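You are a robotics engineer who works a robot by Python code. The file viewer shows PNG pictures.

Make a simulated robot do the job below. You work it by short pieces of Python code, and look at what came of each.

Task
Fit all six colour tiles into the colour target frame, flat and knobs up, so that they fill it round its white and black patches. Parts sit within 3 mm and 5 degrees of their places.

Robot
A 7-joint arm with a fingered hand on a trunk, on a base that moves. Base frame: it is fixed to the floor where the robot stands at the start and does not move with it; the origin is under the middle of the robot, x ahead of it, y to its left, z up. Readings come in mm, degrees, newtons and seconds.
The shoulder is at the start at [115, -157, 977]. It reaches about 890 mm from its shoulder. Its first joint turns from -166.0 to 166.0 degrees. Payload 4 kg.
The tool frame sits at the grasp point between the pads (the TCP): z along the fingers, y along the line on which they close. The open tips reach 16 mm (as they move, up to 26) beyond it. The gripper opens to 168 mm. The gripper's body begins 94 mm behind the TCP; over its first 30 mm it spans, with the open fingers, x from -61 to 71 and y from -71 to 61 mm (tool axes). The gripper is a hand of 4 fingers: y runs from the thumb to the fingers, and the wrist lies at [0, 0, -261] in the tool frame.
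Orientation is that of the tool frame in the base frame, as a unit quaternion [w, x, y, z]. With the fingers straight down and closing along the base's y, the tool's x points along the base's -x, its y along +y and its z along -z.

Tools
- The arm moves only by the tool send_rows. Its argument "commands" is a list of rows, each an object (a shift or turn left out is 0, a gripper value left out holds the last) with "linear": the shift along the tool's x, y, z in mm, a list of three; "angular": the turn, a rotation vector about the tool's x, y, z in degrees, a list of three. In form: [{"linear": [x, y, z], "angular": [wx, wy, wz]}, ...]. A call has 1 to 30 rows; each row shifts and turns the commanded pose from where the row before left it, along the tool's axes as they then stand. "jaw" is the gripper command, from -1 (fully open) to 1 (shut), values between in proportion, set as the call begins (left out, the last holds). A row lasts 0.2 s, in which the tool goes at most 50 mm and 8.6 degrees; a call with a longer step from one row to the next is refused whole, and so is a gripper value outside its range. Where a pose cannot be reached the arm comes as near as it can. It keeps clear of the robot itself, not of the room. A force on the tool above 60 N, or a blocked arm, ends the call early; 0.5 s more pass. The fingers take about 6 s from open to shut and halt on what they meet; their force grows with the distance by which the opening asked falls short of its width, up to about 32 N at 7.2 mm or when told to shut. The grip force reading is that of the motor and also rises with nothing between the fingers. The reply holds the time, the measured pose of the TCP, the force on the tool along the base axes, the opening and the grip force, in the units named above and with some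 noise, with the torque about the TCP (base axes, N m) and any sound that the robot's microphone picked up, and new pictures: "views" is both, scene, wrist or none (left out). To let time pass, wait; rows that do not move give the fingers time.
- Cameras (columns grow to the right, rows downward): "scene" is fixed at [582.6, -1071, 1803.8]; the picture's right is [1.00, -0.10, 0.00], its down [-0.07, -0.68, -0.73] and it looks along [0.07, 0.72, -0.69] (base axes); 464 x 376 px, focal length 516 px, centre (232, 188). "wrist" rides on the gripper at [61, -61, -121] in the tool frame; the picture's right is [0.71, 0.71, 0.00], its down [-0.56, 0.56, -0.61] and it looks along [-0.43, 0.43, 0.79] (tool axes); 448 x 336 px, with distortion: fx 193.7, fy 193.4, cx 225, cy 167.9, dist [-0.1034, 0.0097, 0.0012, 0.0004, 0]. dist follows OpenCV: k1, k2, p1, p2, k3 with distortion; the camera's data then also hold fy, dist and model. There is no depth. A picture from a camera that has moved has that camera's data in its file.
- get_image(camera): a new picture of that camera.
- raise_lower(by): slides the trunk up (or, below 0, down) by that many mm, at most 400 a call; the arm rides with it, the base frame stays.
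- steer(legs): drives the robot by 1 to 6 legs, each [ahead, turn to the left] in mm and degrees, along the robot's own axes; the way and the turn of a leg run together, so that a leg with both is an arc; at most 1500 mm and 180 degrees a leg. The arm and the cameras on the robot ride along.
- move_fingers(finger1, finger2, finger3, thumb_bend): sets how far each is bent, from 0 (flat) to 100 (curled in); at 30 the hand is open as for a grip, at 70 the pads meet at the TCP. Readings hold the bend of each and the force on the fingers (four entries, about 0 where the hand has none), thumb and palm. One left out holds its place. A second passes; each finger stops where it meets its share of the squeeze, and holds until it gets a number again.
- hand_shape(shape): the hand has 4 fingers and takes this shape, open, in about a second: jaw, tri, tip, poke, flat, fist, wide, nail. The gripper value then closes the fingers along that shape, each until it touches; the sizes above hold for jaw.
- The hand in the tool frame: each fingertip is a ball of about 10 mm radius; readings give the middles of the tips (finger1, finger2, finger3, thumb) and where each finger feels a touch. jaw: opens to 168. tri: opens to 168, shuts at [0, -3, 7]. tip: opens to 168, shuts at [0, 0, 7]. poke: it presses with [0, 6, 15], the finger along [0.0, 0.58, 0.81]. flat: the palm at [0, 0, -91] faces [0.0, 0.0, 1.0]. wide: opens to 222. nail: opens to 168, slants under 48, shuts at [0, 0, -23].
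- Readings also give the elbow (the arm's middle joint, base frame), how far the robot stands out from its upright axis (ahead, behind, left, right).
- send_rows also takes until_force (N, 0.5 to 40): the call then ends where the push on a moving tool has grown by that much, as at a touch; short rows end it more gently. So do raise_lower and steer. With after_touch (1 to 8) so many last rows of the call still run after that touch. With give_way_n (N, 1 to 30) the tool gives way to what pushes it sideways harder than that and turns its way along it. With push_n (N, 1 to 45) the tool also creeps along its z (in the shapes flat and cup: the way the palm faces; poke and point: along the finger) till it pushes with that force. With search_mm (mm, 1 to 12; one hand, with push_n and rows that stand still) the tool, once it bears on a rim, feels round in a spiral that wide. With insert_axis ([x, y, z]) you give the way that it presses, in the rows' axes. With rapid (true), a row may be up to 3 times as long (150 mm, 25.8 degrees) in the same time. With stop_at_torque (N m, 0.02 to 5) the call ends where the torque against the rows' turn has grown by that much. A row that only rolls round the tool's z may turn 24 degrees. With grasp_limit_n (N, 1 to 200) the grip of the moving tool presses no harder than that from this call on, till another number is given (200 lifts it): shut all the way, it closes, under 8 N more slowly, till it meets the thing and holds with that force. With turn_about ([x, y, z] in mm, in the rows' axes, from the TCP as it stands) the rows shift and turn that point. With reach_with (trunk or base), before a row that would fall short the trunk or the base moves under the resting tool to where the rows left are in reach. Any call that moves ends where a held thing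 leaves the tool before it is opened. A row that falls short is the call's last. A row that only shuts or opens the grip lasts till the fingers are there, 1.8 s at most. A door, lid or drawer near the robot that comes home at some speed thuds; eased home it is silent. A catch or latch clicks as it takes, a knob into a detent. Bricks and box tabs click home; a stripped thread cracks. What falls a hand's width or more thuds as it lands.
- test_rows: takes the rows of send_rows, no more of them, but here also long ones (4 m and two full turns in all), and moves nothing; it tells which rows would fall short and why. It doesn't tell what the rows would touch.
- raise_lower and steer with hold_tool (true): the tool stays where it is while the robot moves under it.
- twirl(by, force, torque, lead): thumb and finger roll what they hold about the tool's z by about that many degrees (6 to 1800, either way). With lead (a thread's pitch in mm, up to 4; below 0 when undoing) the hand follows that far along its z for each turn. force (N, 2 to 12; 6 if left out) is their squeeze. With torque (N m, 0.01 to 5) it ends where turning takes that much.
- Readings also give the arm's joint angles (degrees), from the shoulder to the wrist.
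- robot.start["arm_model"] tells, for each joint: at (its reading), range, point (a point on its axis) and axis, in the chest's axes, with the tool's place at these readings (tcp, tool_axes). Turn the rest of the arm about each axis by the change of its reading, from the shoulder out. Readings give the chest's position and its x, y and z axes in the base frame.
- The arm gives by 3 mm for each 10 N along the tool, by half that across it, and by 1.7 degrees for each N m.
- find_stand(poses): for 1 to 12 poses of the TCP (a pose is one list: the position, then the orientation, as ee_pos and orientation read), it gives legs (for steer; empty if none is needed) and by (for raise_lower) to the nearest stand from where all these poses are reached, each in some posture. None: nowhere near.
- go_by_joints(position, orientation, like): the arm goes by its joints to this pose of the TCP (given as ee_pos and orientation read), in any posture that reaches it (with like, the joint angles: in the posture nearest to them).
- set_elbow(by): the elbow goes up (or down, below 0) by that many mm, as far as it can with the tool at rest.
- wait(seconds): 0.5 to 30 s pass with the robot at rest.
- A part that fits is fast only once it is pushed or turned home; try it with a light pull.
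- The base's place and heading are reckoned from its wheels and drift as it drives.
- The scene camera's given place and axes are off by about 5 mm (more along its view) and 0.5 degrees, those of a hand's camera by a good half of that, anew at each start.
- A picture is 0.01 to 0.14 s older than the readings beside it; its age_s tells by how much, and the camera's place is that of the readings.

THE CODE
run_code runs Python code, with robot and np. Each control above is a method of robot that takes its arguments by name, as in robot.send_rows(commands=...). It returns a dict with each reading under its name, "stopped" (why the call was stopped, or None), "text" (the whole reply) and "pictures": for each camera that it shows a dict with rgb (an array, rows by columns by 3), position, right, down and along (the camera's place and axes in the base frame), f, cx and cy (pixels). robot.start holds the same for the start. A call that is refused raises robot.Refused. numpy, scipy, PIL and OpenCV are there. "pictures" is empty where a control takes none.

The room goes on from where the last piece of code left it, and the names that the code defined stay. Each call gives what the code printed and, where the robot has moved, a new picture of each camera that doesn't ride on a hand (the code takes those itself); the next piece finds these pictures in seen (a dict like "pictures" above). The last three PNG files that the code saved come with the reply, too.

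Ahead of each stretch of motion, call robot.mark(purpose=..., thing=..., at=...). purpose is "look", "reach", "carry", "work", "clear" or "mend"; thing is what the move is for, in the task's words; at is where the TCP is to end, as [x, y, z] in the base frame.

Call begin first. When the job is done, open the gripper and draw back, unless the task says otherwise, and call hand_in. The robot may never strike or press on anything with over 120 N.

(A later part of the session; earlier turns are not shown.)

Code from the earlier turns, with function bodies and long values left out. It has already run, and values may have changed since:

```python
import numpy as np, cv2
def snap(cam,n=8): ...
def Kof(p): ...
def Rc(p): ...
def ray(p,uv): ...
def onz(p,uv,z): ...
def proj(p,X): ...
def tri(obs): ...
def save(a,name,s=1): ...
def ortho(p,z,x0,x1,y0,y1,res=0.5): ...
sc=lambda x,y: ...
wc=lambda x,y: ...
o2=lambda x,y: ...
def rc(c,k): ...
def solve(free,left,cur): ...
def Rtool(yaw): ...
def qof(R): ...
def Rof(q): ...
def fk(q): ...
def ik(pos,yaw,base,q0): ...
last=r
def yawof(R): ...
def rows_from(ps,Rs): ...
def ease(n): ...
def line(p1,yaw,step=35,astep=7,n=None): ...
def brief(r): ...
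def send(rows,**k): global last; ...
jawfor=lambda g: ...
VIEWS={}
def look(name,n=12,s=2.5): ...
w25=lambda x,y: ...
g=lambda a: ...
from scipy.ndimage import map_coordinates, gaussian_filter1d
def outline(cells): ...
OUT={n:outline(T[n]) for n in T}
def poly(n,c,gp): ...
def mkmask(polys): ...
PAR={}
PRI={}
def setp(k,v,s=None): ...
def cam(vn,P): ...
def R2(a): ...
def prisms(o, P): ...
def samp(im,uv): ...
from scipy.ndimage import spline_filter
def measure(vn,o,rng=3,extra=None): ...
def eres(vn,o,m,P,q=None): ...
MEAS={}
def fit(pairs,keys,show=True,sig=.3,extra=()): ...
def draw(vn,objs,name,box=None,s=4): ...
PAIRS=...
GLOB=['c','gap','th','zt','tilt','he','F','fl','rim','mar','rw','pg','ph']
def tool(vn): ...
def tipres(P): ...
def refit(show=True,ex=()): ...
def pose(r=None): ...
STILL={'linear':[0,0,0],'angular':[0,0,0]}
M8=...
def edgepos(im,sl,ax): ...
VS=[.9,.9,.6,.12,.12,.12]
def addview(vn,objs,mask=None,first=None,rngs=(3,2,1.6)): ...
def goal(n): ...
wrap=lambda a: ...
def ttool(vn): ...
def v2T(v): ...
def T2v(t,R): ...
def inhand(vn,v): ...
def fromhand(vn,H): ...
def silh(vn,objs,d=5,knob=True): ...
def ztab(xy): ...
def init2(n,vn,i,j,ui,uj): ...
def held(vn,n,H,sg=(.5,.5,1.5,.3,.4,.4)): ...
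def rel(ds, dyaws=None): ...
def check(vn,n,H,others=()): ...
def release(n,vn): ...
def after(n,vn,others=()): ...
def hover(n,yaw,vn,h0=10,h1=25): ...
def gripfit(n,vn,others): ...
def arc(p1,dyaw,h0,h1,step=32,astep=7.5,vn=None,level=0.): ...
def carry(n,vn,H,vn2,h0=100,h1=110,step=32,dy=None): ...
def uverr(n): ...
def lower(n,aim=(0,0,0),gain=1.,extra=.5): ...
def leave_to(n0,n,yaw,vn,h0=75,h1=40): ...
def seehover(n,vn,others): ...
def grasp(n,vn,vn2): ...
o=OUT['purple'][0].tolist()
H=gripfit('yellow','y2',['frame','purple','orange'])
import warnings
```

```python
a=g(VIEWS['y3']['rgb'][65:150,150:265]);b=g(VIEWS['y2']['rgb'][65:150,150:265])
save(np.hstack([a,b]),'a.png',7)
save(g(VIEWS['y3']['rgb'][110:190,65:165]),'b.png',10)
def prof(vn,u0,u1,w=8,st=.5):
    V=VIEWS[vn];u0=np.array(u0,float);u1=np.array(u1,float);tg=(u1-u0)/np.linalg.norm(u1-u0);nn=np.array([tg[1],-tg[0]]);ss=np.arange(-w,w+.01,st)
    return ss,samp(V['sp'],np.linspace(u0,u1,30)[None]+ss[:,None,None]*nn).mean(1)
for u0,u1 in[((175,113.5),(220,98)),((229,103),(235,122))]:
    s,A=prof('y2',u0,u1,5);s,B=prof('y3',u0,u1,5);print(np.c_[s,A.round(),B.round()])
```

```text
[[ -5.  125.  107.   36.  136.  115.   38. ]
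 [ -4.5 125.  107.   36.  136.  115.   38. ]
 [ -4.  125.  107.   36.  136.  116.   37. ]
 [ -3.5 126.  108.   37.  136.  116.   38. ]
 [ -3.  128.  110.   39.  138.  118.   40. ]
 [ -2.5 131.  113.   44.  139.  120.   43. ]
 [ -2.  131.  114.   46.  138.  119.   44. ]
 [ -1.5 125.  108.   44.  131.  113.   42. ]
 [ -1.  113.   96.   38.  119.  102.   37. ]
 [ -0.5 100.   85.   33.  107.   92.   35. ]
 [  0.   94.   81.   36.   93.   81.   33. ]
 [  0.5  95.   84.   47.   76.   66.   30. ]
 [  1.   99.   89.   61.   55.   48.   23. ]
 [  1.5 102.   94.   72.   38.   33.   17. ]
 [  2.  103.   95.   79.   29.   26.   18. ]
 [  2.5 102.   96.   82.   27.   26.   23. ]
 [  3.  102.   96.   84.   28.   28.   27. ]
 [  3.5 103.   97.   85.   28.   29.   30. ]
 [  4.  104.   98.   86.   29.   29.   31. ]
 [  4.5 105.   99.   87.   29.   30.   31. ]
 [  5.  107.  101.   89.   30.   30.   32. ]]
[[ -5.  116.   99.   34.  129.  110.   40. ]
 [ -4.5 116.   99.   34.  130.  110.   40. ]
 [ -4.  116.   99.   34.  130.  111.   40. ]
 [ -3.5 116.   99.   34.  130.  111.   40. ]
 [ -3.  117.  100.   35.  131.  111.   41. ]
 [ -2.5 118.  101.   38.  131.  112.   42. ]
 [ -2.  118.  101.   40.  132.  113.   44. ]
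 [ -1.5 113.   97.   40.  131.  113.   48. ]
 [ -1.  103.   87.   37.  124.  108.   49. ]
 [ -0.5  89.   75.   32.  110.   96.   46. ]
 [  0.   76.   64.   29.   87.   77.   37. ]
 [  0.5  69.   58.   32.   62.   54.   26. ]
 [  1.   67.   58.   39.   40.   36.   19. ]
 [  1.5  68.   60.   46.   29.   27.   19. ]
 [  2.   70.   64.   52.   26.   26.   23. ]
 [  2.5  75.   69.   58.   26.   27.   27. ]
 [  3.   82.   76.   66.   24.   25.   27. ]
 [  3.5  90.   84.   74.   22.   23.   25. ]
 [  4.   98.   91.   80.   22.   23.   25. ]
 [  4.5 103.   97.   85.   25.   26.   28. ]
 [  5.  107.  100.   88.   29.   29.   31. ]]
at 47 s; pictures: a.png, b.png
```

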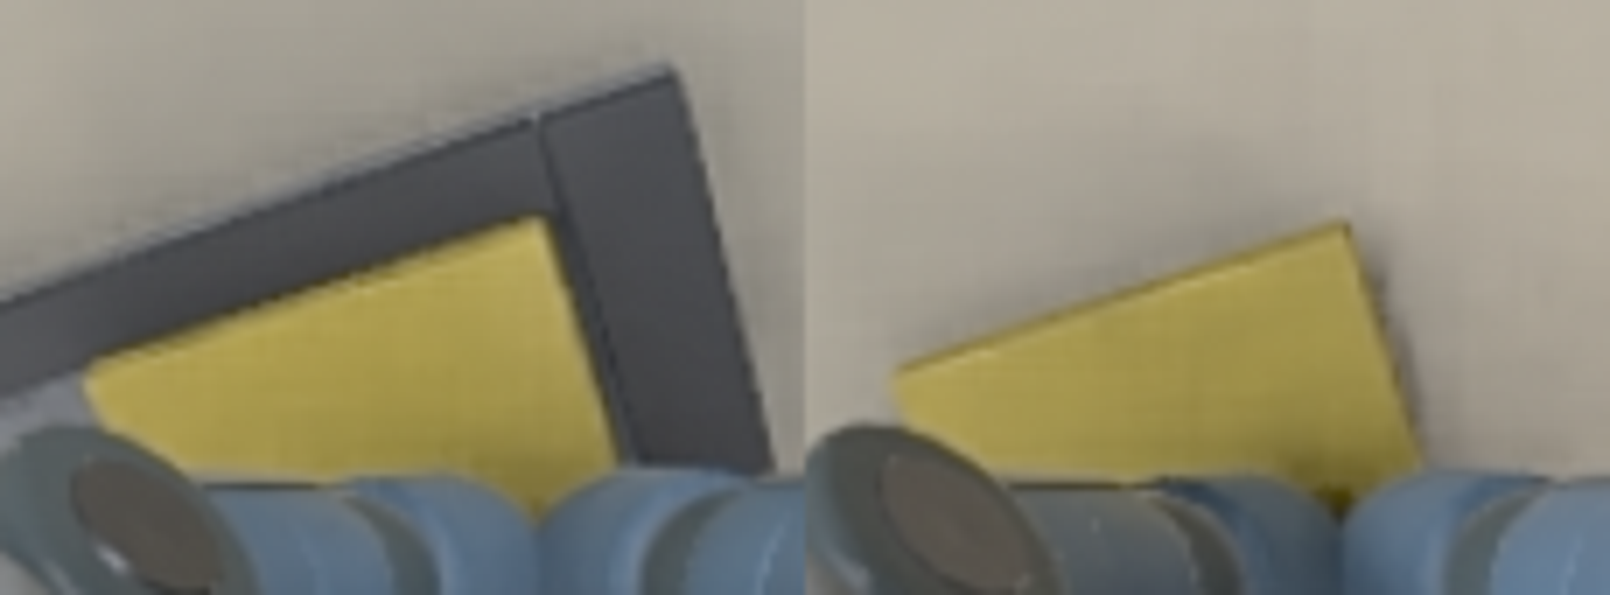

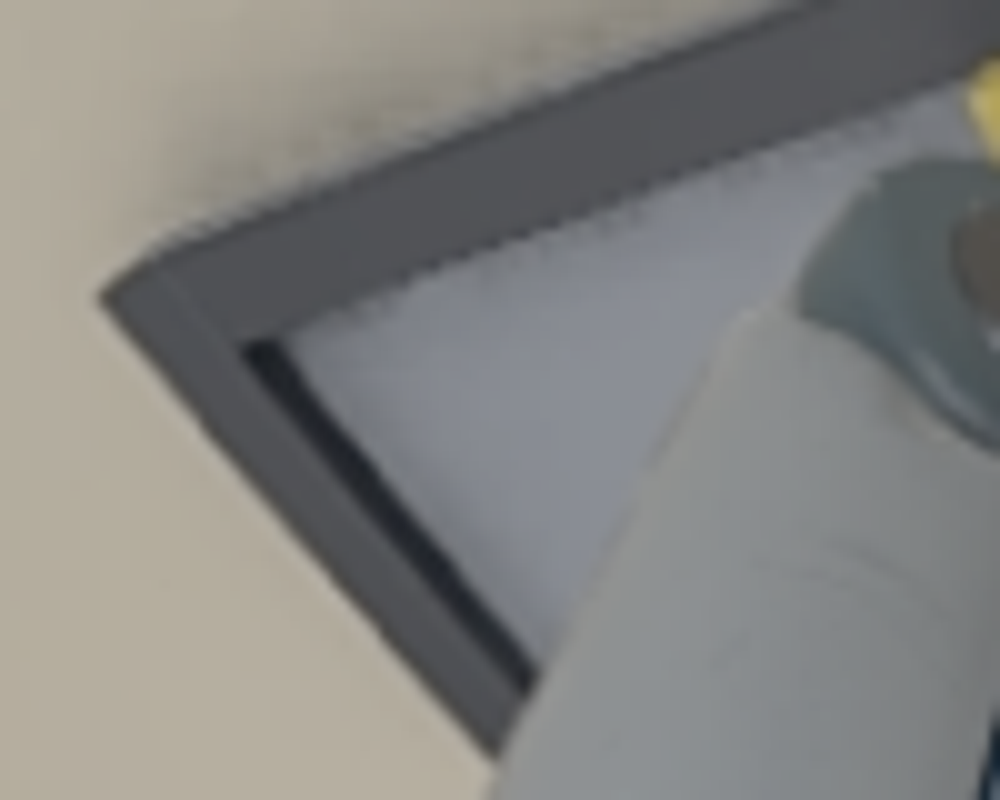

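```python
def measure(vn,o,rng=3,extra=None):
    V=VIEWS[vn];q=cam(vn,PAR);out=[];LW=np.array([.299,.587,.114])
    if 'sp' not in V: V['sp']=np.stack([spline_filter(V['rgb'][...,k]) for k in range(3)],-1)
    mask=V['mask'] if extra is None else V['mask']|extra
    ss=np.arange(-rng-2.5,rng+2.51,.1)
    for ip,(top,bot) in enumerate(prisms(o,PAR)):
        for i in range(len(top)):
            j=(i+1)%len(top);d=top[j]-top[i];L=np.linalg.norm(d);no=np.array([d[1],-d[0],0])/L
            lv=int((q['position']-top[i])@no>0);E=(top,bot)[lv]
            if o=='frame' and ip==0 and lv:continue
            tt=np.linspace(0,1,200);XX=E[i]+(E[j]-E[i])*tt[:,None];cc=XX-q['position'];ok=cc@q['along']>.42*np.linalg.norm(cc,axis=1)
            if ok.sum()<5:continue
            tt=tt[ok];al=np.r_[0,np.cumsum(np.linalg.norm(np.diff(proj(q,XX[ok]),axis=0),axis=1))];Lp=al[-1]
            if Lp<7:continue
            for t in np.interp(np.linspace(3,Lp-3,max(2,min(50,int(Lp/3.5)))),al,tt):
                X=E[i]+(E[j]-E[i])*t;u,u2,u3=proj(q,[X,X+d/L,X+no])
                if not(4<u[0]<443 and 4<u[1]<331) or mask[int(u[1]+.5),int(u[0]+.5)]:continue
                tg=(u2-u)/np.linalg.norm(u2-u);nn=np.array([tg[1],-tg[0]]);nn*=np.sign(nn@(u3-u))
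                pr=samp(V['sp'],u+ss[:,None,None]*nn+np.array([-1,0,1])[None,:,None]*tg).mean(1)
                if o=='frame':
                    f=pr@LW*(-1 if ip==2 else 1);f=f/60
                else:
                    A=pr[:8].mean(0);C=pr[-8:].mean(0)
                    if (A.max()-A.min())/A.max()<.4:continue
                    if C@LW<.7*A@LW:
                        if lv:continue
                        f=-pr@LW/((A-C)@LW)
                    elif C@LW>1.4*A@LW and not lv:f=pr@LW/((C-A)@LW)
                    else:
                        A/=np.linalg.norm(A);w=C-(C@A)*A
                        if np.linalg.norm(w)<12:continue
                        f=pr@w/(w@w)
                gr=gaussian_filter1d(f,4,order=1)*10;gr[np.abs(ss)>rng]=-9;k=gr.argmax()
                if gr[k]<.1 or abs(ss[k])>rng-.15:continue
                out.append((ip,i,lv,t,*(u+ss[k]*nn),*nn))
    return np.array(out).reshape(-1,8)
PRI['rw']=(np.array([10.,16]),np.array([1.,1]));PRI['rim']=(np.array([5.]),np.array([1.]));PRI['ph']=(np.array([5.]),np.array([1.]))
for it in range(2):
    for v,o in PAIRS:MEAS[v,o]=measure(v,o,1.8,VIEWS[v].get('occ',{}).get(o))
    refit(show=it)
H=gripfit('yellow','y2',['frame','purple','orange'])
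H3=check('y3','yellow',H,['purple']);uverr('yellow');draw('y3',['frame','yellow_h'],'a.png',s=5)
```

```text
c [28.] +- [0.04]
gap [0.51] +- [0.04]
th [4.98] +- [0.09]
zt [798.53] +- [0.71]
tilt [0.05 0.03] +- [0.05 0.05]
he [-1.03 -1.91  0.67 -0.08  0.12  0.29] +- [0.35 0.41 0.66 0.06 0.06 0.07]
F [ 747.31 -267.19   12.44] +- [0.41 0.4  0.08]
fl [8.2] +- [0.14]
rim [4.82] +- [0.15]
mar [0.39] +- [0.11]
rw [ 9.84 15.99] +- [0.1  0.12]
pg [0.41] +- [0.05]
ph [4.81] +- [0.23]
blue [ 625.37 -113.66   17.94] +- [0.41 0.42 0.1 ]
green [642.29  16.76 -38.49] +- [0.46 0.47 0.12]
orange [ 916.42 -101.75  -51.36] +- [0.47 0.48 0.19]
purple [ 938.98 -371.16   11.23] +- [0.57 0.56 0.16]
red [947.08  85.4  -15.66] +- [0.57 0.6  0.16]
yellow [ 927.26 -235.72   31.55] +- [0.47 0.45 0.12]
v_f1 [ 0.97 -0.16  0.07 -0.02  0.16 -0.03] +- [0.4  0.43 0.32 0.08 0.07 0.06]
v_g1 [-1.03  0.48 -0.11 -0.16 -0.03  0.02] +- [0.41 0.44 0.3  0.08 0.06 0.05]
v_g1b [-0.95  0.74  0.3  -0.02 -0.05 -0.04] +- [0.4  0.42 0.29 0.08 0.06 0.06]
v_g2 [ 0.07  0.04 -0.18  0.02 -0.01  0.07] +- [0.42 0.43 0.37 0.1  0.06 0.06]
v_g3 [-0.   -0.38 -1.03 -0.05  0.05 -0.04] +- [0.33 0.33 0.2  0.07 0.05 0.04]
v_g4 [ 0.78 -0.18 -0.61  0.02 -0.    0.  ] +- [0.33 0.33 0.2  0.07 0.05 0.04]
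v_g5 [-0.14 -0.16  0.28 -0.05  0.02  0.02] +- [0.32 0.33 0.2  0.07 0.05 0.04]
v_red1 [-0.24 -1.18 -0.21  0.07 -0.02  0.06] +- [0.5  0.52 0.38 0.09 0.1  0.1 ]
v_red2 [ 0.07 -0.72  0.02 -0.02 -0.01  0.  ] +- [0.57 0.57 0.45 0.11 0.11 0.11]
v_red3 [ 0.25 -0.62  0.12 -0.    0.01 -0.05] +- [0.58 0.57 0.47 0.11 0.11 0.11]
v_red5 [ 0.1  -0.36 -0.29 -0.    0.03  0.09] +- [0.34 0.35 0.23 0.06 0.06 0.05]
v_red6 [-0.21  0.58 -0.07 -0.06 -0.04  0.03] +- [0.34 0.35 0.23 0.05 0.06 0.05]
v_red7 [ 0.48  0.7   0.91  0.08 -0.06 -0.02] +- [0.36 0.37 0.26 0.06 0.06 0.05]
v_w1 [-0.31  0.15  0.04  0.01 -0.02  0.1 ] +- [0.75 0.76 0.57 0.08 0.08 0.09]
v_y1 [-0.69  0.63  0.42  0.18  0.11 -0.08] +- [0.45 0.45 0.27 0.07 0.09 0.07]
v_y2 [ 0.16  0.47  0.23 -0.02 -0.06 -0.04] +- [0.44 0.46 0.28 0.06 0.09 0.07]
v_y3 [ 0.72 -0.05  0.09 -0.01 -0.05 -0.03] +- [0.45 0.43 0.33 0.08 0.08 0.07]
{'w1:frame': (92, 0.1), 'f1:frame': (252, 0.1), 'w1:yellow': (14, 0.19), 'f1:yellow': (12, 0.3), 'f1:orange': (20, 0.1), 'red1:orange': (70, 0.31), 'red1:red': (48, 0.11), 'red2:red': (56, 0.1), 'red3:red': (26, 0.1), 'red5:frame': (110, 0.09), 'red5:blue': (64, 0.01), 'red5:green': (37, 0.09), 'red6:frame': (109, 0.1), 'red6:blue': (63, 0.01), 'red6:green': (34, 0.08), 'red7:frame': (105, 0.09), 'red7:blue': (38, 0.08), 'red7:green': (44, 0.05), 'g1:green': (62, 0.09), 'g1:blue': (67, 0.11), 'g1:frame': (49, 0.0), 'g1:yellow': (23, 0.01), 'g1b:green': (40, 0.01), 'g1b:blue': (79, 0.1), 'g1b:frame': (27, 0.1), 'g1b:yellow': (17, 0.1), 'g2:blue': (80, 0.1), 'g2:frame': (27, 0.1), 'g2:yellow': (16, 0.1), 'g3:frame': (138, 0.1), 'g3:blue': (42, 0.03), 'g3:yellow': (66, 0.11), 'g3:orange': (1, 0.1), 'g4:frame': (141, 0.09), 'g4:blue': (39, 0.1), 'g4:yellow': (65, 0.11), 'g5:frame': (140, 0.1), 'g5:blue': (42, 0.09), 'g5:yellow':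 (66, 0.1), 'y1:yellow': (58, 0.12), 'y1:frame': (6, 0.12), 'y1:purple': (41, 0.1), 'y1:orange': (18, 0.1), 'y2:frame': (5, 0.12), 'y2:purple': (72, 0.1), 'y2:orange': (44, 0.08), 'y3:frame': (91, 0.08), 'y3:purple': (20, 0.08)}
yellow_h0 [ 927.06 -233.53   32.44  803.69   -0.01    0.  ] +- [0.16 0.14 0.3  0.1  0.29 0.28]
{'y2:yellow_h0': (31, 0.1)}
was [ 927.26 -235.72   31.55] in hand [-0.43  1.92 23.39] tool [ 925.56 -234.85  827.08]
tool [ 703.91 -324.18  843.26] [ 0.7  -0.03  0.09 -0.02 -0.05 -0.03] 90
pred [ 703.01 -322.33  102.49  819.88   -0.02    0.4 ]
yellow_h [ 703.28 -322.14  102.26  819.96    0.04    0.36] +- [0.35 0.48 0.6  0.29 0.39 0.4 ]
{'y3:yellow_h': (3, 0.35)}
goal [ 701.67 -320.27  102.44] err [ 1.61 -1.86 -0.18]
in hand [-0.76  1.89 23.31] seated top z 811.63
u,v,yaw err [ 1.17 -2.17 -0.18] above seat 8.33
at 47 s; pictures: a.png
```

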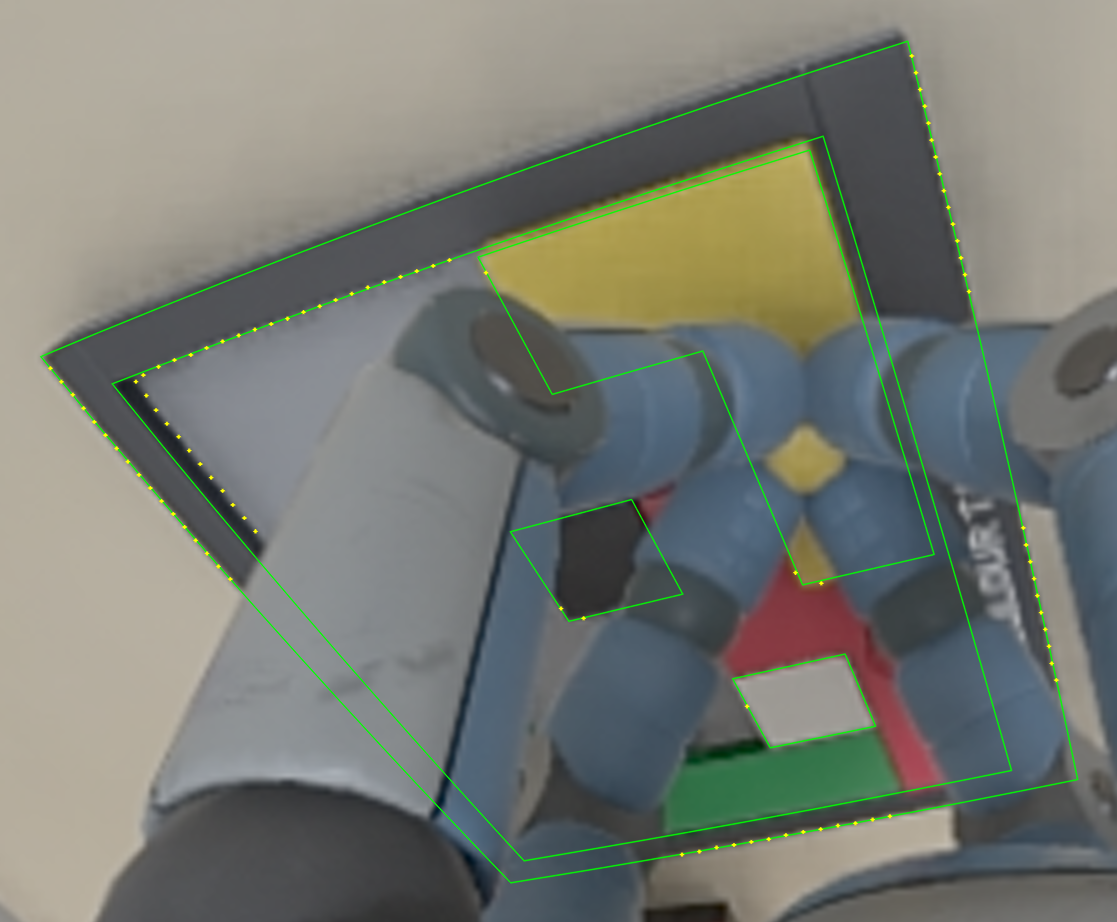

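```python
def held(vn,n,H,sg=(.25,.25,.35,.15,.25,.25)):
    o=n+'_h';setp(o,fromhand(vn,H),sg);print('pred',PAR[o].round(2))
    for rng in(2.2,1.6):
        MEAS[vn,o]=measure(vn,o,rng);fit([(vn,o)],[o],show=rng<2)
    return inhand(vn,PAR[o])
def above(n): return PAR[n+'_h'][3]-(ztab(goal(n)[:2])+PAR['fl'][0]+PAR['th'][0])
def align(n,aim,to=6.3,gain=.9):
    e=uverr(n)-np.array(aim);d=-R2(PAR['F'][2])@e[:2]*gain;dz=min(0,to-above(n))
    send(rel([[d[0]*.7,d[1]*.7,dz*.3],[d[0]*.3,d[1]*.3,dz*.7],[0,0,0]],[-e[2]*.7,-e[2]*.3]))
def see(vn,n,H,others):
    p=look(vn);p['mask']=M8;H2=check(vn,n,H,others);e=uverr(n);draw(vn,['frame',n+'_h'],'a.png',s=4);return e
aim=np.array([0,.2,0])
align('yellow',aim);e=see('y4','yellow',H,['purple'])
if np.abs(e-aim).max()<1.1:
    lower('yellow',aim);e=see('y5','yellow',H,['purple'])
```

```text
u,v,yaw err [ 1.17 -2.17 -0.18] above seat 8.33
{'stopped': None, 't': 48.3, 'ee_pos': [701.5, -321.3, 841.5], 'orientation': [0.0, -0.34, 0.94, 0.002], 'ft_force': [-0.4, 0.3, 0.4], 'torque': [0.01, 0.01, 0.05], 'finger_gap': 8.9, 'grip_force': 12.5, 'finger forces': [11.7, 9.8, 11.6, 0.1, 12.5, 0.0], 'fingertips': [[13.0, -0.4, 5.8], [-0.8, 14.5, 6.6], [-12.6, -0.3, 6.1], [-0.1, -11.9, 5.2]], 'joint angles': [49.0, -68.5, 13.9, 127.1, -0.3, 39.1, -124.8], 'chest position': [265.5, -184.2, 1056.7]} yaw 39.77
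tool [ 701.97 -322.54  841.99] [ 0.57 -0.05 -0.66 -0.06 -0.01  0.09] 94
pred [ 701.07 -320.69  102.43  818.61   -0.03    0.4 ]
yellow_h [ 701.06 -320.68  102.42  818.61   -0.02    0.41] +- [0.22 0.25 0.31 0.15 0.25 0.25]
{'y4:yellow_h': (2, 0.56)}
in hand [-0.43  1.94 23.39] seated top z 811.63
u,v,yaw err [-0.69 -0.26 -0.02] above seat 6.99
u,v,yaw err [-0.69 -0.26 -0.02] above seat 6.99
{'stopped': None, 't': 50.6, 'ee_pos': [701.6, -320.1, 834.8], 'orientation': [0.002, -0.343, 0.939, 0.0], 'ft_force': [-0.8, -0.2, 1.5], 'torque': [0.0, -0.05, -0.01], 'finger_gap': 8.9, 'grip_force': 12.4, 'finger forces': [11.6, 9.7, 11.6, 0.0, 12.7, 0.0], 'fingertips': [[13.0, -0.4, 5.8], [-0.8, 14.5, 6.6], [-12.6, -0.3, 6.1], [-0.1, -11.9, 5.2]], 'joint angles': [48.9, -68.6, 14.9, 127.5, -0.2, 37.3, -124.9], 'chest position': [265.5, -184.2, 1056.7]} yaw 40.13
mean force [0.06, 0.18, 0.27]
tool [ 702.83 -320.99  835.05] [-0.    0.4   0.79  0.02 -0.13  0.07] 87
pred [ 702.05 -319.16  102.76  811.66   -0.06    0.09]
yellow_h [ 702.1  -319.12  102.85  811.68   -0.05    0.07] +- [0.24 0.25 0.34 0.15 0.25 0.25]
{'y5:yellow_h': (2, 0.55)}
in hand [-0.49  1.92 23.37] seated top z 811.63
u,v,yaw err [0.66 1.03 0.41] above seat 0.05
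at 51 s; pictures: scene, w.png, a.png
```

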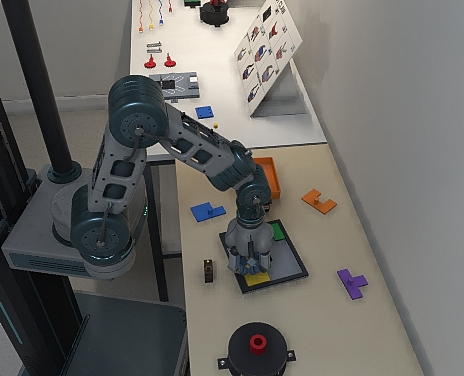

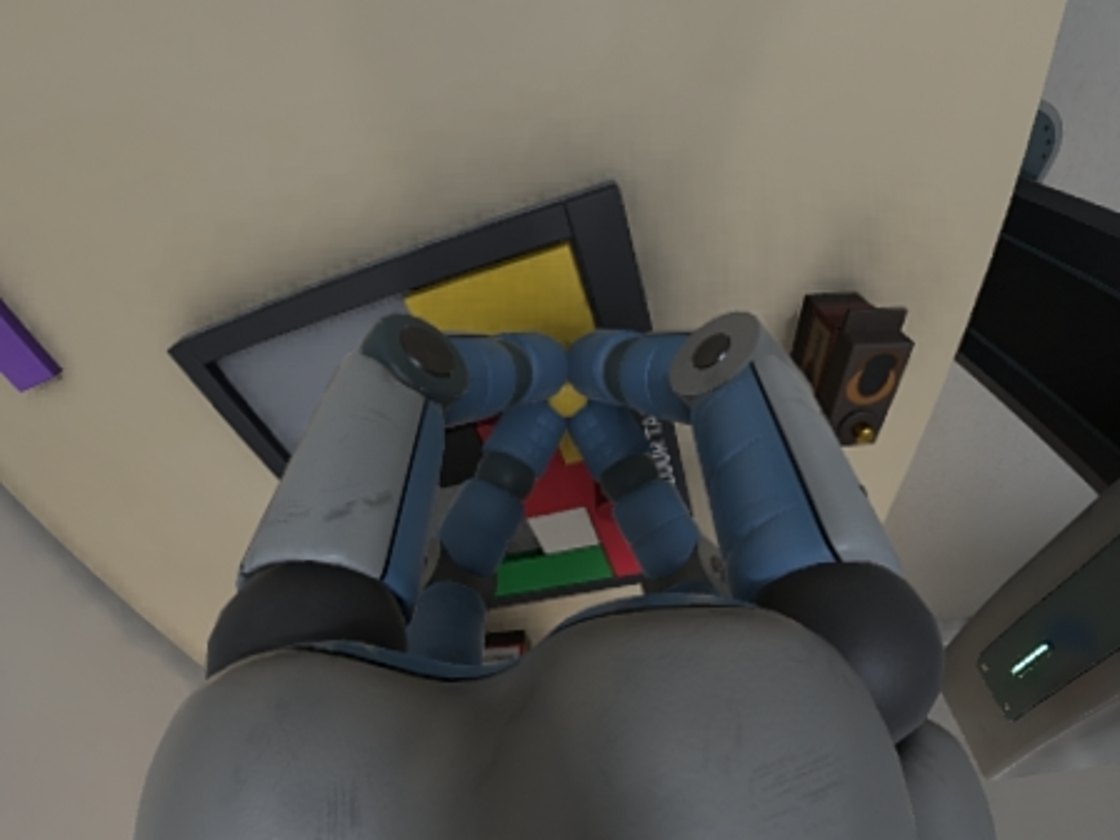

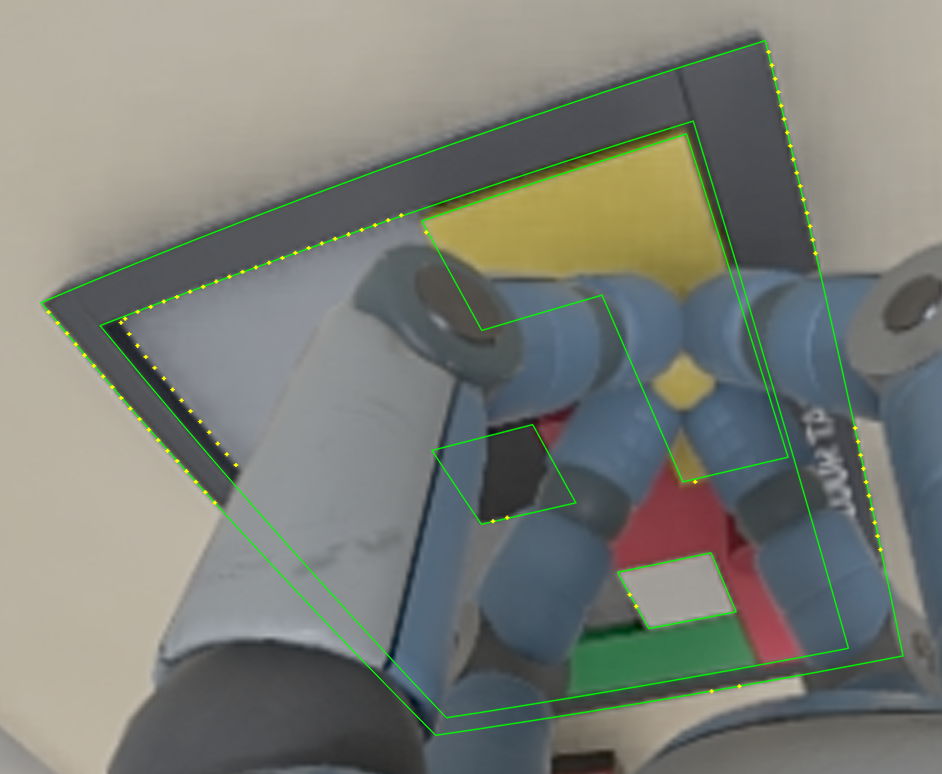

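```python
d=R2(PAR['F'][2])@[-1.0,-1.5]
send(rel([[d[0]/2,d[1]/2,0]]*2+[[0,0,0]]*2,[-.1,-.1]),until_force=3);print(last.get('mean force'))
e=see('y6','yellow',H,['purple'])
```

```text
{'stopped': None, 't': 51.9, 'ee_pos': [701.7, -320.8, 834.8], 'orientation': [0.002, -0.343, 0.939, 0.0], 'ft_force': [-0.9, 0.2, 1.0], 'torque': [0.01, 0.02, 0.02], 'finger_gap': 9.0, 'grip_force': 12.3, 'finger forces': [11.9, 9.8, 11.6, 0.0, 12.8, 0.0], 'fingertips': [[13.0, -0.4, 5.8], [-0.8, 14.5, 6.6], [-12.6, -0.3, 6.1], [-0.1, -11.9, 5.2]], 'joint angles': [49.1, -68.6, 14.8, 127.7, -0.2, 37.3, -125.0], 'chest position': [265.5, -184.2, 1056.7]} yaw 40.13
[0.42, 0.24, 0.28]
tool [ 701.79 -321.83  835.11] [ 1.85  0.19 -0.16 -0.02 -0.13  0.08] 96
pred [ 701.   -320.02  102.73  811.72   -0.11    0.11]
yellow_h [ 701.04 -319.98  102.81  811.74   -0.1     0.09] +- [0.25 0.25 0.34 0.15 0.25 0.25]
{'y6:yellow_h': (2, 0.6)}
in hand [-0.48  1.93 23.37] seated top z 811.63
u,v,yaw err [-0.55  0.43  0.36] above seat 0.11
at 52 s; pictures: scene, w.png, a.png
```

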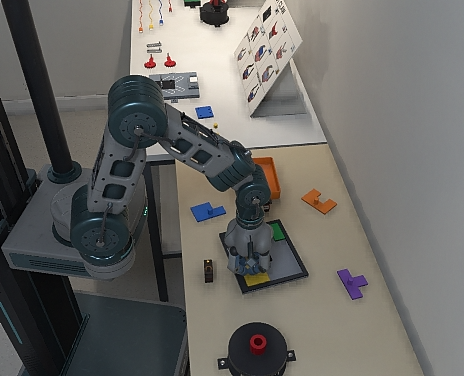

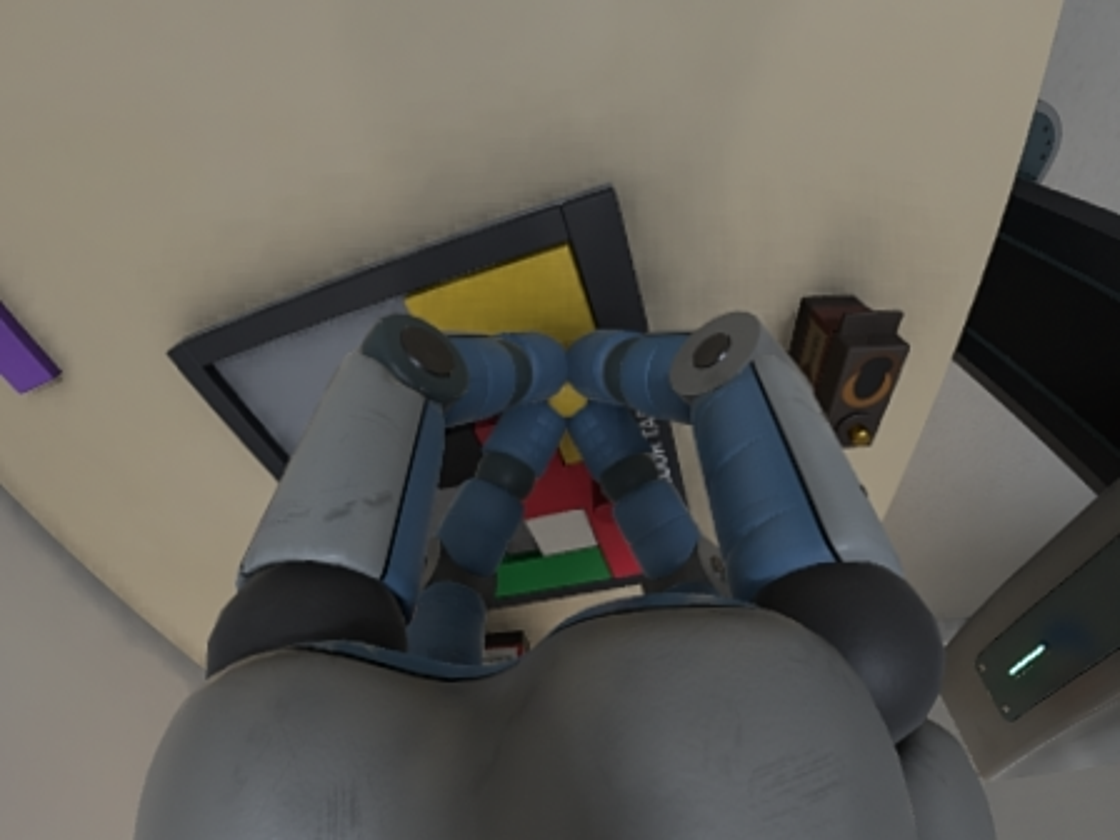

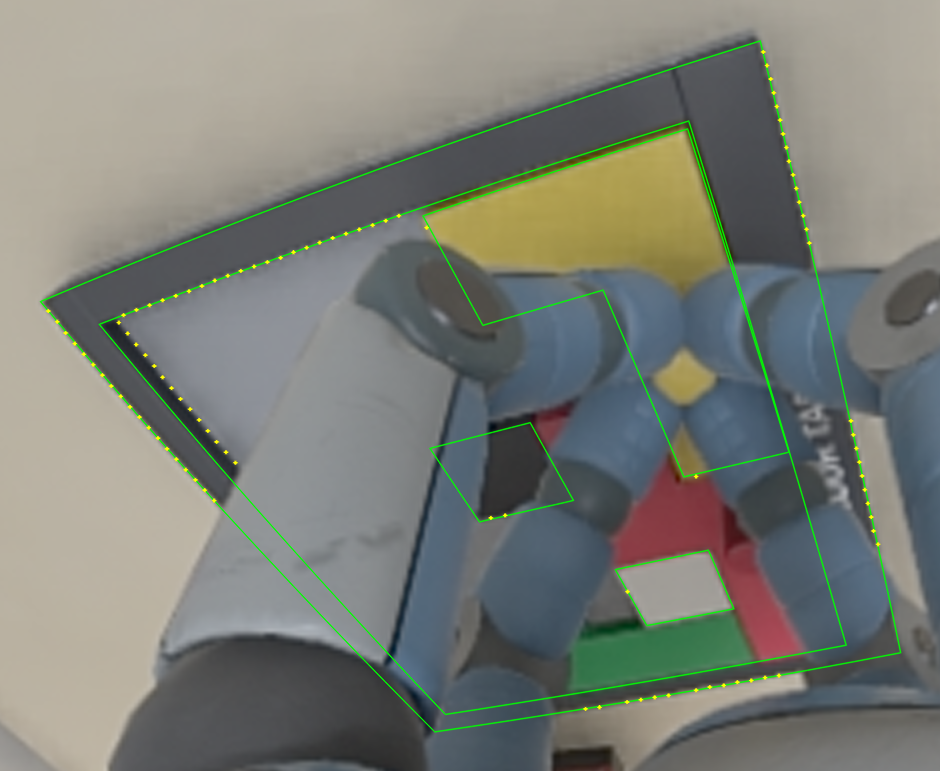

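```python
d=R2(PAR['F'][2])@[0,-1.0]
send(rel([[d[0],d[1],0],[0,0,0]]),until_force=3)
e=see('y7','yellow',H,['purple'])
leave_to('yellow','blue',-50,'b1')
seehover('blue','b1',['frame'])
```

```text
{'stopped': None, 't': 52.8, 'ee_pos': [700.9, -322.8, 835.7], 'orientation': [0.002, -0.343, 0.939, 0.0], 'ft_force': [-0.5, 1.5, -0.2], 'torque': [-0.01, -0.02, 0.04], 'finger_gap': 9.2, 'grip_force': 12.1, 'finger forces': [12.0, 9.8, 11.8, 0.0, 12.7, 0.1], 'fingertips': [[13.0, -0.4, 5.8], [-0.8, 14.5, 6.6], [-12.6, -0.3, 6.1], [-0.1, -11.9, 5.2]], 'joint angles': [49.1, -68.6, 14.8, 127.6, -0.2, 37.3, -125.2], 'chest position': [265.5, -184.2, 1056.7]} yaw 40.13
tool [ 701.71 -322.83  835.26] [ 0.96 -0.32 -0.74 -0.1  -0.04  0.07] 97
pred [ 700.9  -321.05  102.74  811.87   -0.16    0.15]
yellow_h [ 700.94 -321.01  102.8   811.88   -0.15    0.14] +- [0.25 0.25 0.35 0.15 0.25 0.25]
{'y7:yellow_h': (2, 0.7)}
in hand [-0.48  1.93 23.38] seated top z 811.63
u,v,yaw err [-0.88 -0.56  0.36] above seat 0.26
{'stopped': None, 't': 53.9, 'ee_pos': [700.9, -322.9, 835.6], 'orientation': [0.002, -0.343, 0.939, 0.0], 'ft_force': [0.5, -0.1, -0.3], 'torque': [-0.02, 0.05, -0.02], 'finger_gap': 25.6, 'grip_force': 0.1, 'finger forces': [0.1, 0.0, 0.1, 0.0, 0.0, 0.0], 'fingertips': [[23.3, 0.4, 6.9], [-0.5, 22.5, 7.2], [-21.8, 0.6, 6.1], [-0.3, -22.0, 7.2]], 'joint angles': [49.1, -68.5, 14.8, 127.6, -0.2, 37.3, -125.2], 'chest position': [265.5, -184.2, 1056.7]} yaw 40.13
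14 every row is in reach
fingertips at the last pose, as now bent (base frame): [[610.0, -97.0, 845.0], [642.0, -100.0, 845.0], [639.0, -131.0, 846.0], [
{'stopped': None, 't': 57.1, 'ee_pos': [624.2, -115.2, 851.1], 'orientation': [0.003, 0.424, 0.906, 0.001], 'ft_force': [-0.4, -0.4, -0.5], 'torque': [0.03, 0.0, -0.02], 'finger_gap': 55.0, 'grip_force': 0.2, 'finger forces': [0.0, 0.0, 0.0, 0.0, 0.1, 0.0], 'fingertips': [[36.6, -0.6, 6.8], [0.7, 37.0, 6.8], [-36.5, 0.9, 5.7], [-0.1, -36.4, 6.9]], 'joint angles': [27.4, -90.0, 4.8, 136.7, 0.3, 38.3, 8.1], 'chest position': [263.8, -185.2, 1056.5]} yaw -50.16
[ 625.37 -113.66   17.94] -> [ 625.6  -114.45   17.88] tool [ 623.75 -115.49  851.22] [ 0.21  0.08  0.58  0.01 -0.09  0.01] {'blue': 59, 'frame': 6}
at 57 s; pictures: scene, w.png, a.png
```

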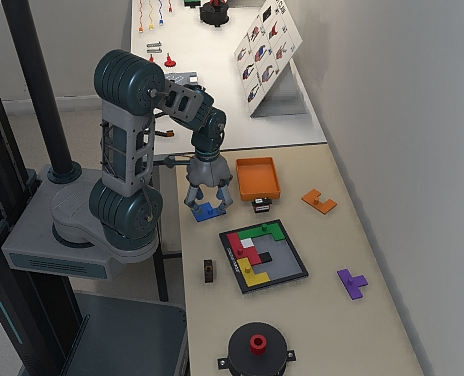

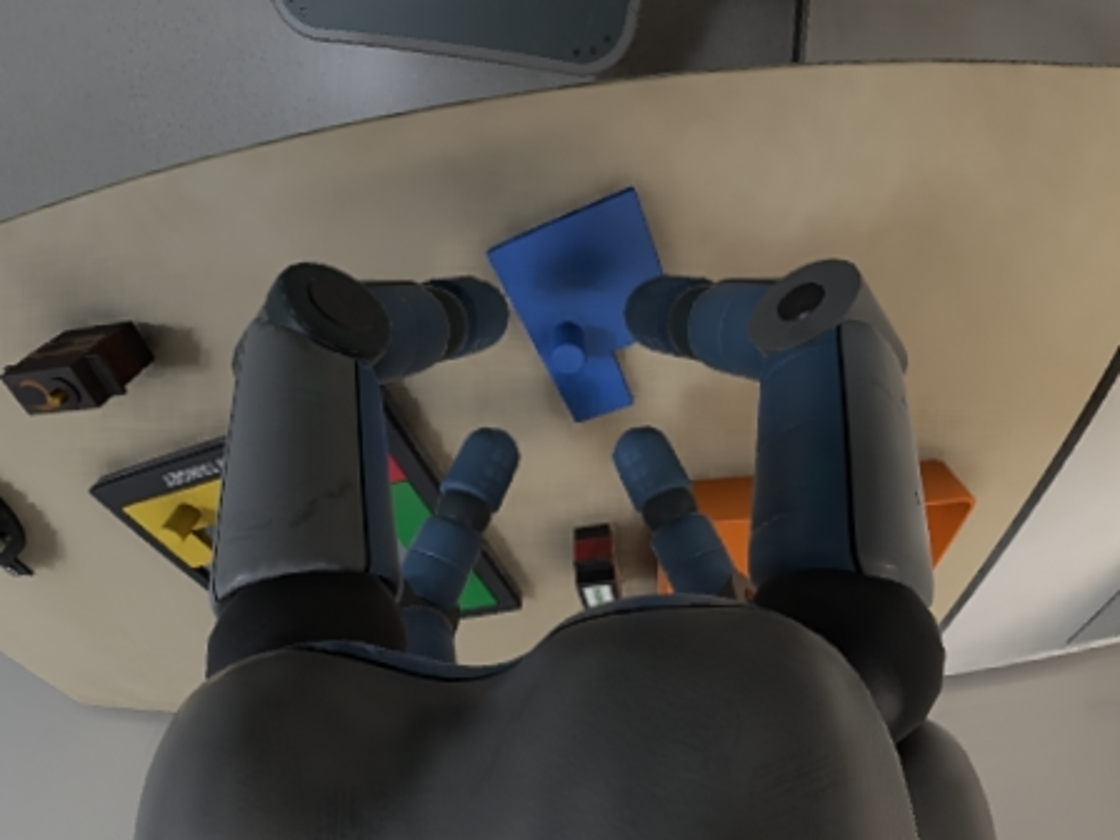

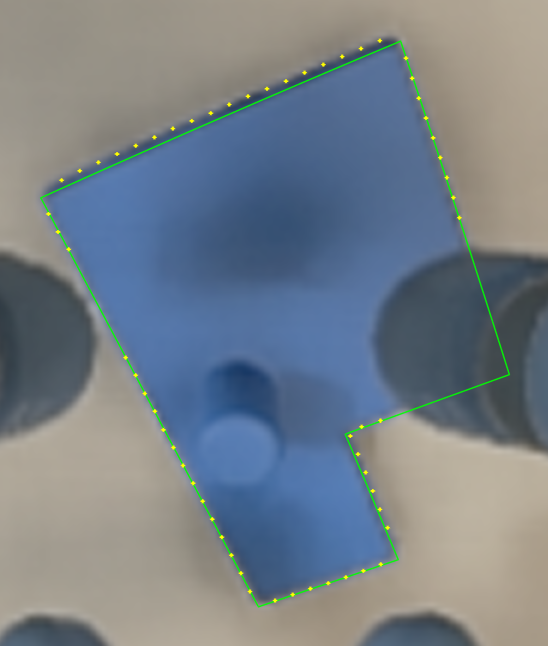

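```python
print(last['robot x, y, heading'],last['chest axes'])
grasp('blue','b1','b2');H=gripfit('blue','b2',['frame']);print(len(MEAS['b2','frame']),PAR['v_b2'])
draw('b2',['frame'],'b.png',s=5)
```

```text
[267.5, -184.9, -14.8] [[0.9677, -0.2521, 0.0001], [0.2521, 0.9677, 0.0001], [-0.0001, -0.0001, 1.0]]
shift [  0.06   1.2  -25.14]
{'stopped': None, 't': 58.4, 'ee_pos': [624.3, -111.5, 825.7], 'orientation': [0.002, 0.422, 0.906, 0.002], 'ft_force': [0.0, 0.2, 0.0], 'torque': [0.01, -0.02, 0.01], 'finger_gap': 27.7, 'grip_force': 0.0, 'finger forces': [0.1, 0.0, 0.1, 0.1, 0.0, 0.0], 'fingertips': [[23.6, 0.6, 7.0], [-0.2, 23.4, 7.0], [-24.7, 0.5, 7.1], [-0.3, -24.4, 7.3]], 'joint angles': [26.7, -89.7, 9.4, 138.0, 0.2, 32.4, 8.3], 'chest position': [264.0, -185.0, 1056.5]} yaw -49.95
{'stopped': None, 't': 60.9, 'ee_pos': [624.2, -111.6, 826.0], 'orientation': [0.001, 0.423, 0.906, 0.002], 'ft_force': [0.0, -0.4, 1.0], 'torque': [0.0, -0.02, 0.0], 'finger_gap': 6.7, 'grip_force': 11.0, 'finger forces': [9.4, 10.9, 10.4, 0.0, 11.0, 0.0], 'fingertips': [[11.9, 0.0, 6.4], [0.2, 13.7, 7.3], [-13.7, 0.2, 6.8], [0.2, -11.8, 7.1]], 'joint angles': [26.7, -89.7, 9.3, 138.0, 0.2, 32.4, 8.3], 'chest position': [264.0, -185.0, 1056.5]} yaw -50.05
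[[5.5, -0.3, 5.6], [-0.8, 8.9, 7.1], [-6.4, 1.9, 7.4], [-0.1, -5.1, 7.2]] [0.05, 0.04, -0.01]
blue_h0 [ 625.12 -112.51   18.6   803.5    -0.04    0.07] +- [0.1  0.13 0.21 0.1  0.29 0.29]
{'b2:blue_h0': (40, 0.1)}
was [ 625.6  -114.45   17.88] in hand [-1.36  2.43 22.92] tool [ 622.29 -113.07  826.4 ]
12 [-0.02004082  0.08924876 -0.12310884  0.03204253  0.00199071 -0.00414541]
at 61 s; pictures: scene, w.png, a.png, b.png
```

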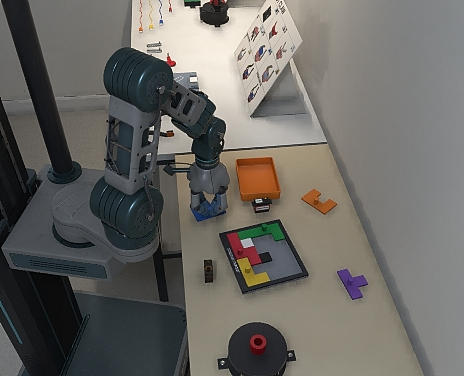

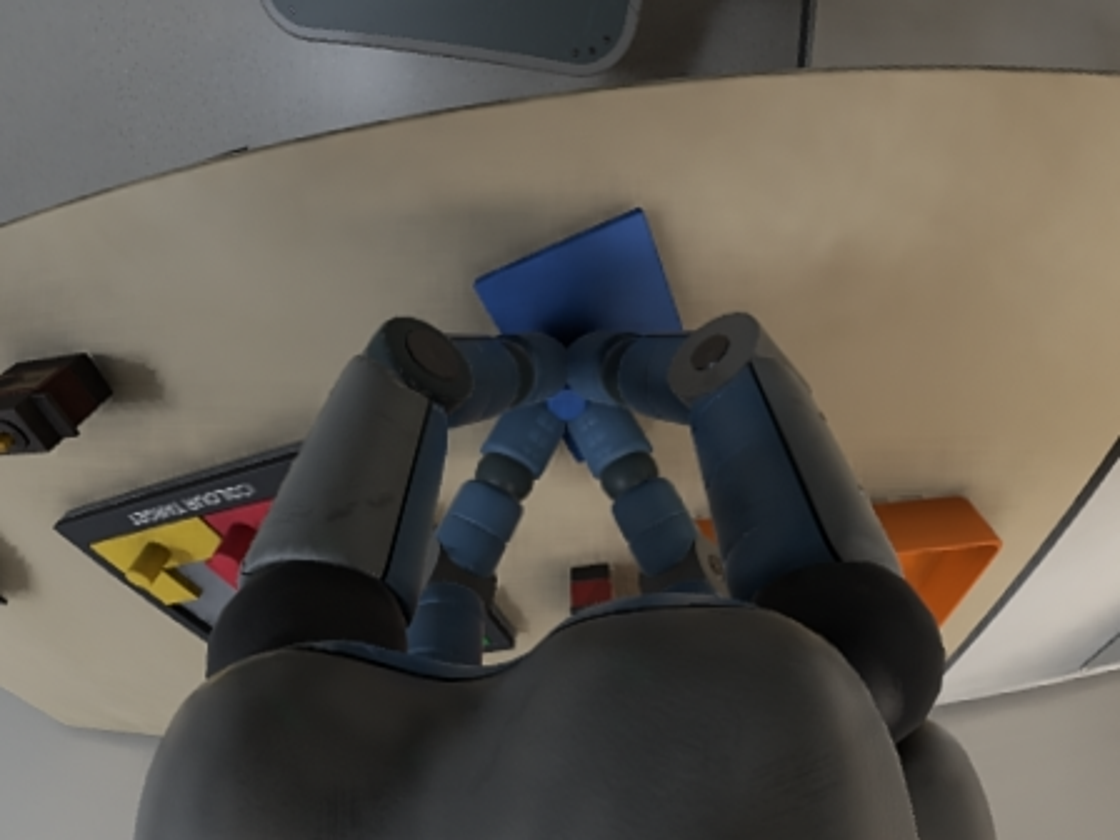

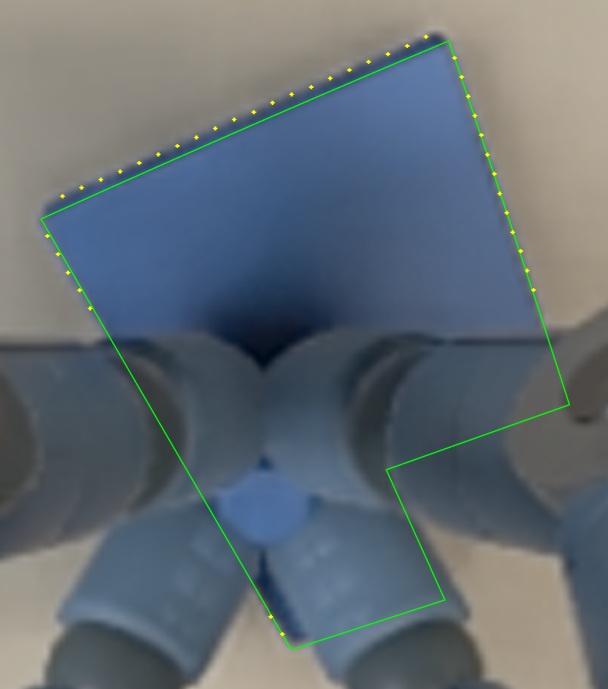

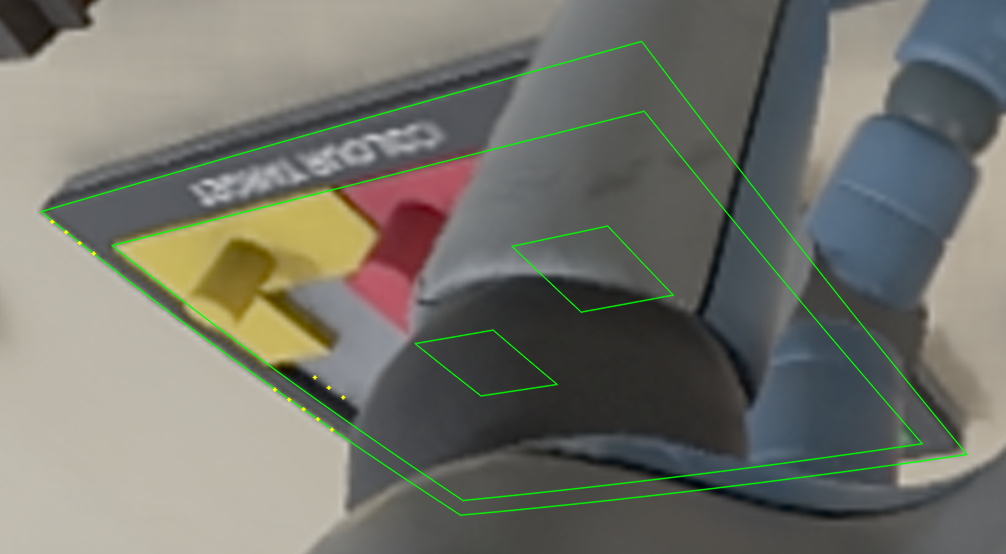

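```python
carry('blue','b2',H,'b3',h0=75,h1=110)
e=see('b3','blue',H,['purple'])
```

```text
[ 768.76734125 -247.74178072  842.96388042] -6.162845802916621 12 every row is in reach
fingertips at the last pose, as now bent (base frame): [[764.0, -238.0, 837.0], [783.0, -240.0, 836.0], [779.0, -260.0, 836.0], [761.0, -255.0, 836.
{'stopped': None, 't': 63.8, 'ee_pos': [770.9, -247.5, 842.4], 'orientation': [0.001, 0.471, 0.882, 0.001], 'ft_force': [-0.5, 0.9, -0.3], 'torque': [-0.01, 0.0, 0.01], 'finger_gap': 6.7, 'grip_force': 12.0, 'finger forces': [10.3, 12.4, 11.6, 0.1, 12.2, 0.1], 'fingertips': [[11.9, 0.0, 6.4], [0.2, 13.7, 7.3], [-13.7, 0.2, 6.8], [0.2, -11.8, 7.1]], 'joint angles': [37.3, -65.3, 21.9, 114.4, -0.2, 43.5, -20.2], 'chest position': [263.9, -185.1, 1056.7]} yaw -56.21
tool [ 770.   -246.67  843.01] [ 0.65  0.28 -0.6   0.11 -0.01  0.1 ] 119
pred [ 772.85 -246.33   12.46  820.11    0.16    0.11]
blue_h [ 772.89 -246.53   12.75  820.15    0.13    0.15] +- [0.15 0.14 0.26 0.15 0.25 0.25]
{'b3:blue_h': (23, 0.18)}
in hand [-1.54  2.35 22.88] seated top z 811.73
u,v,yaw err [1.44 0.67 0.31] above seat 8.41
at 64 s; pictures: scene, w.png, a.png
```

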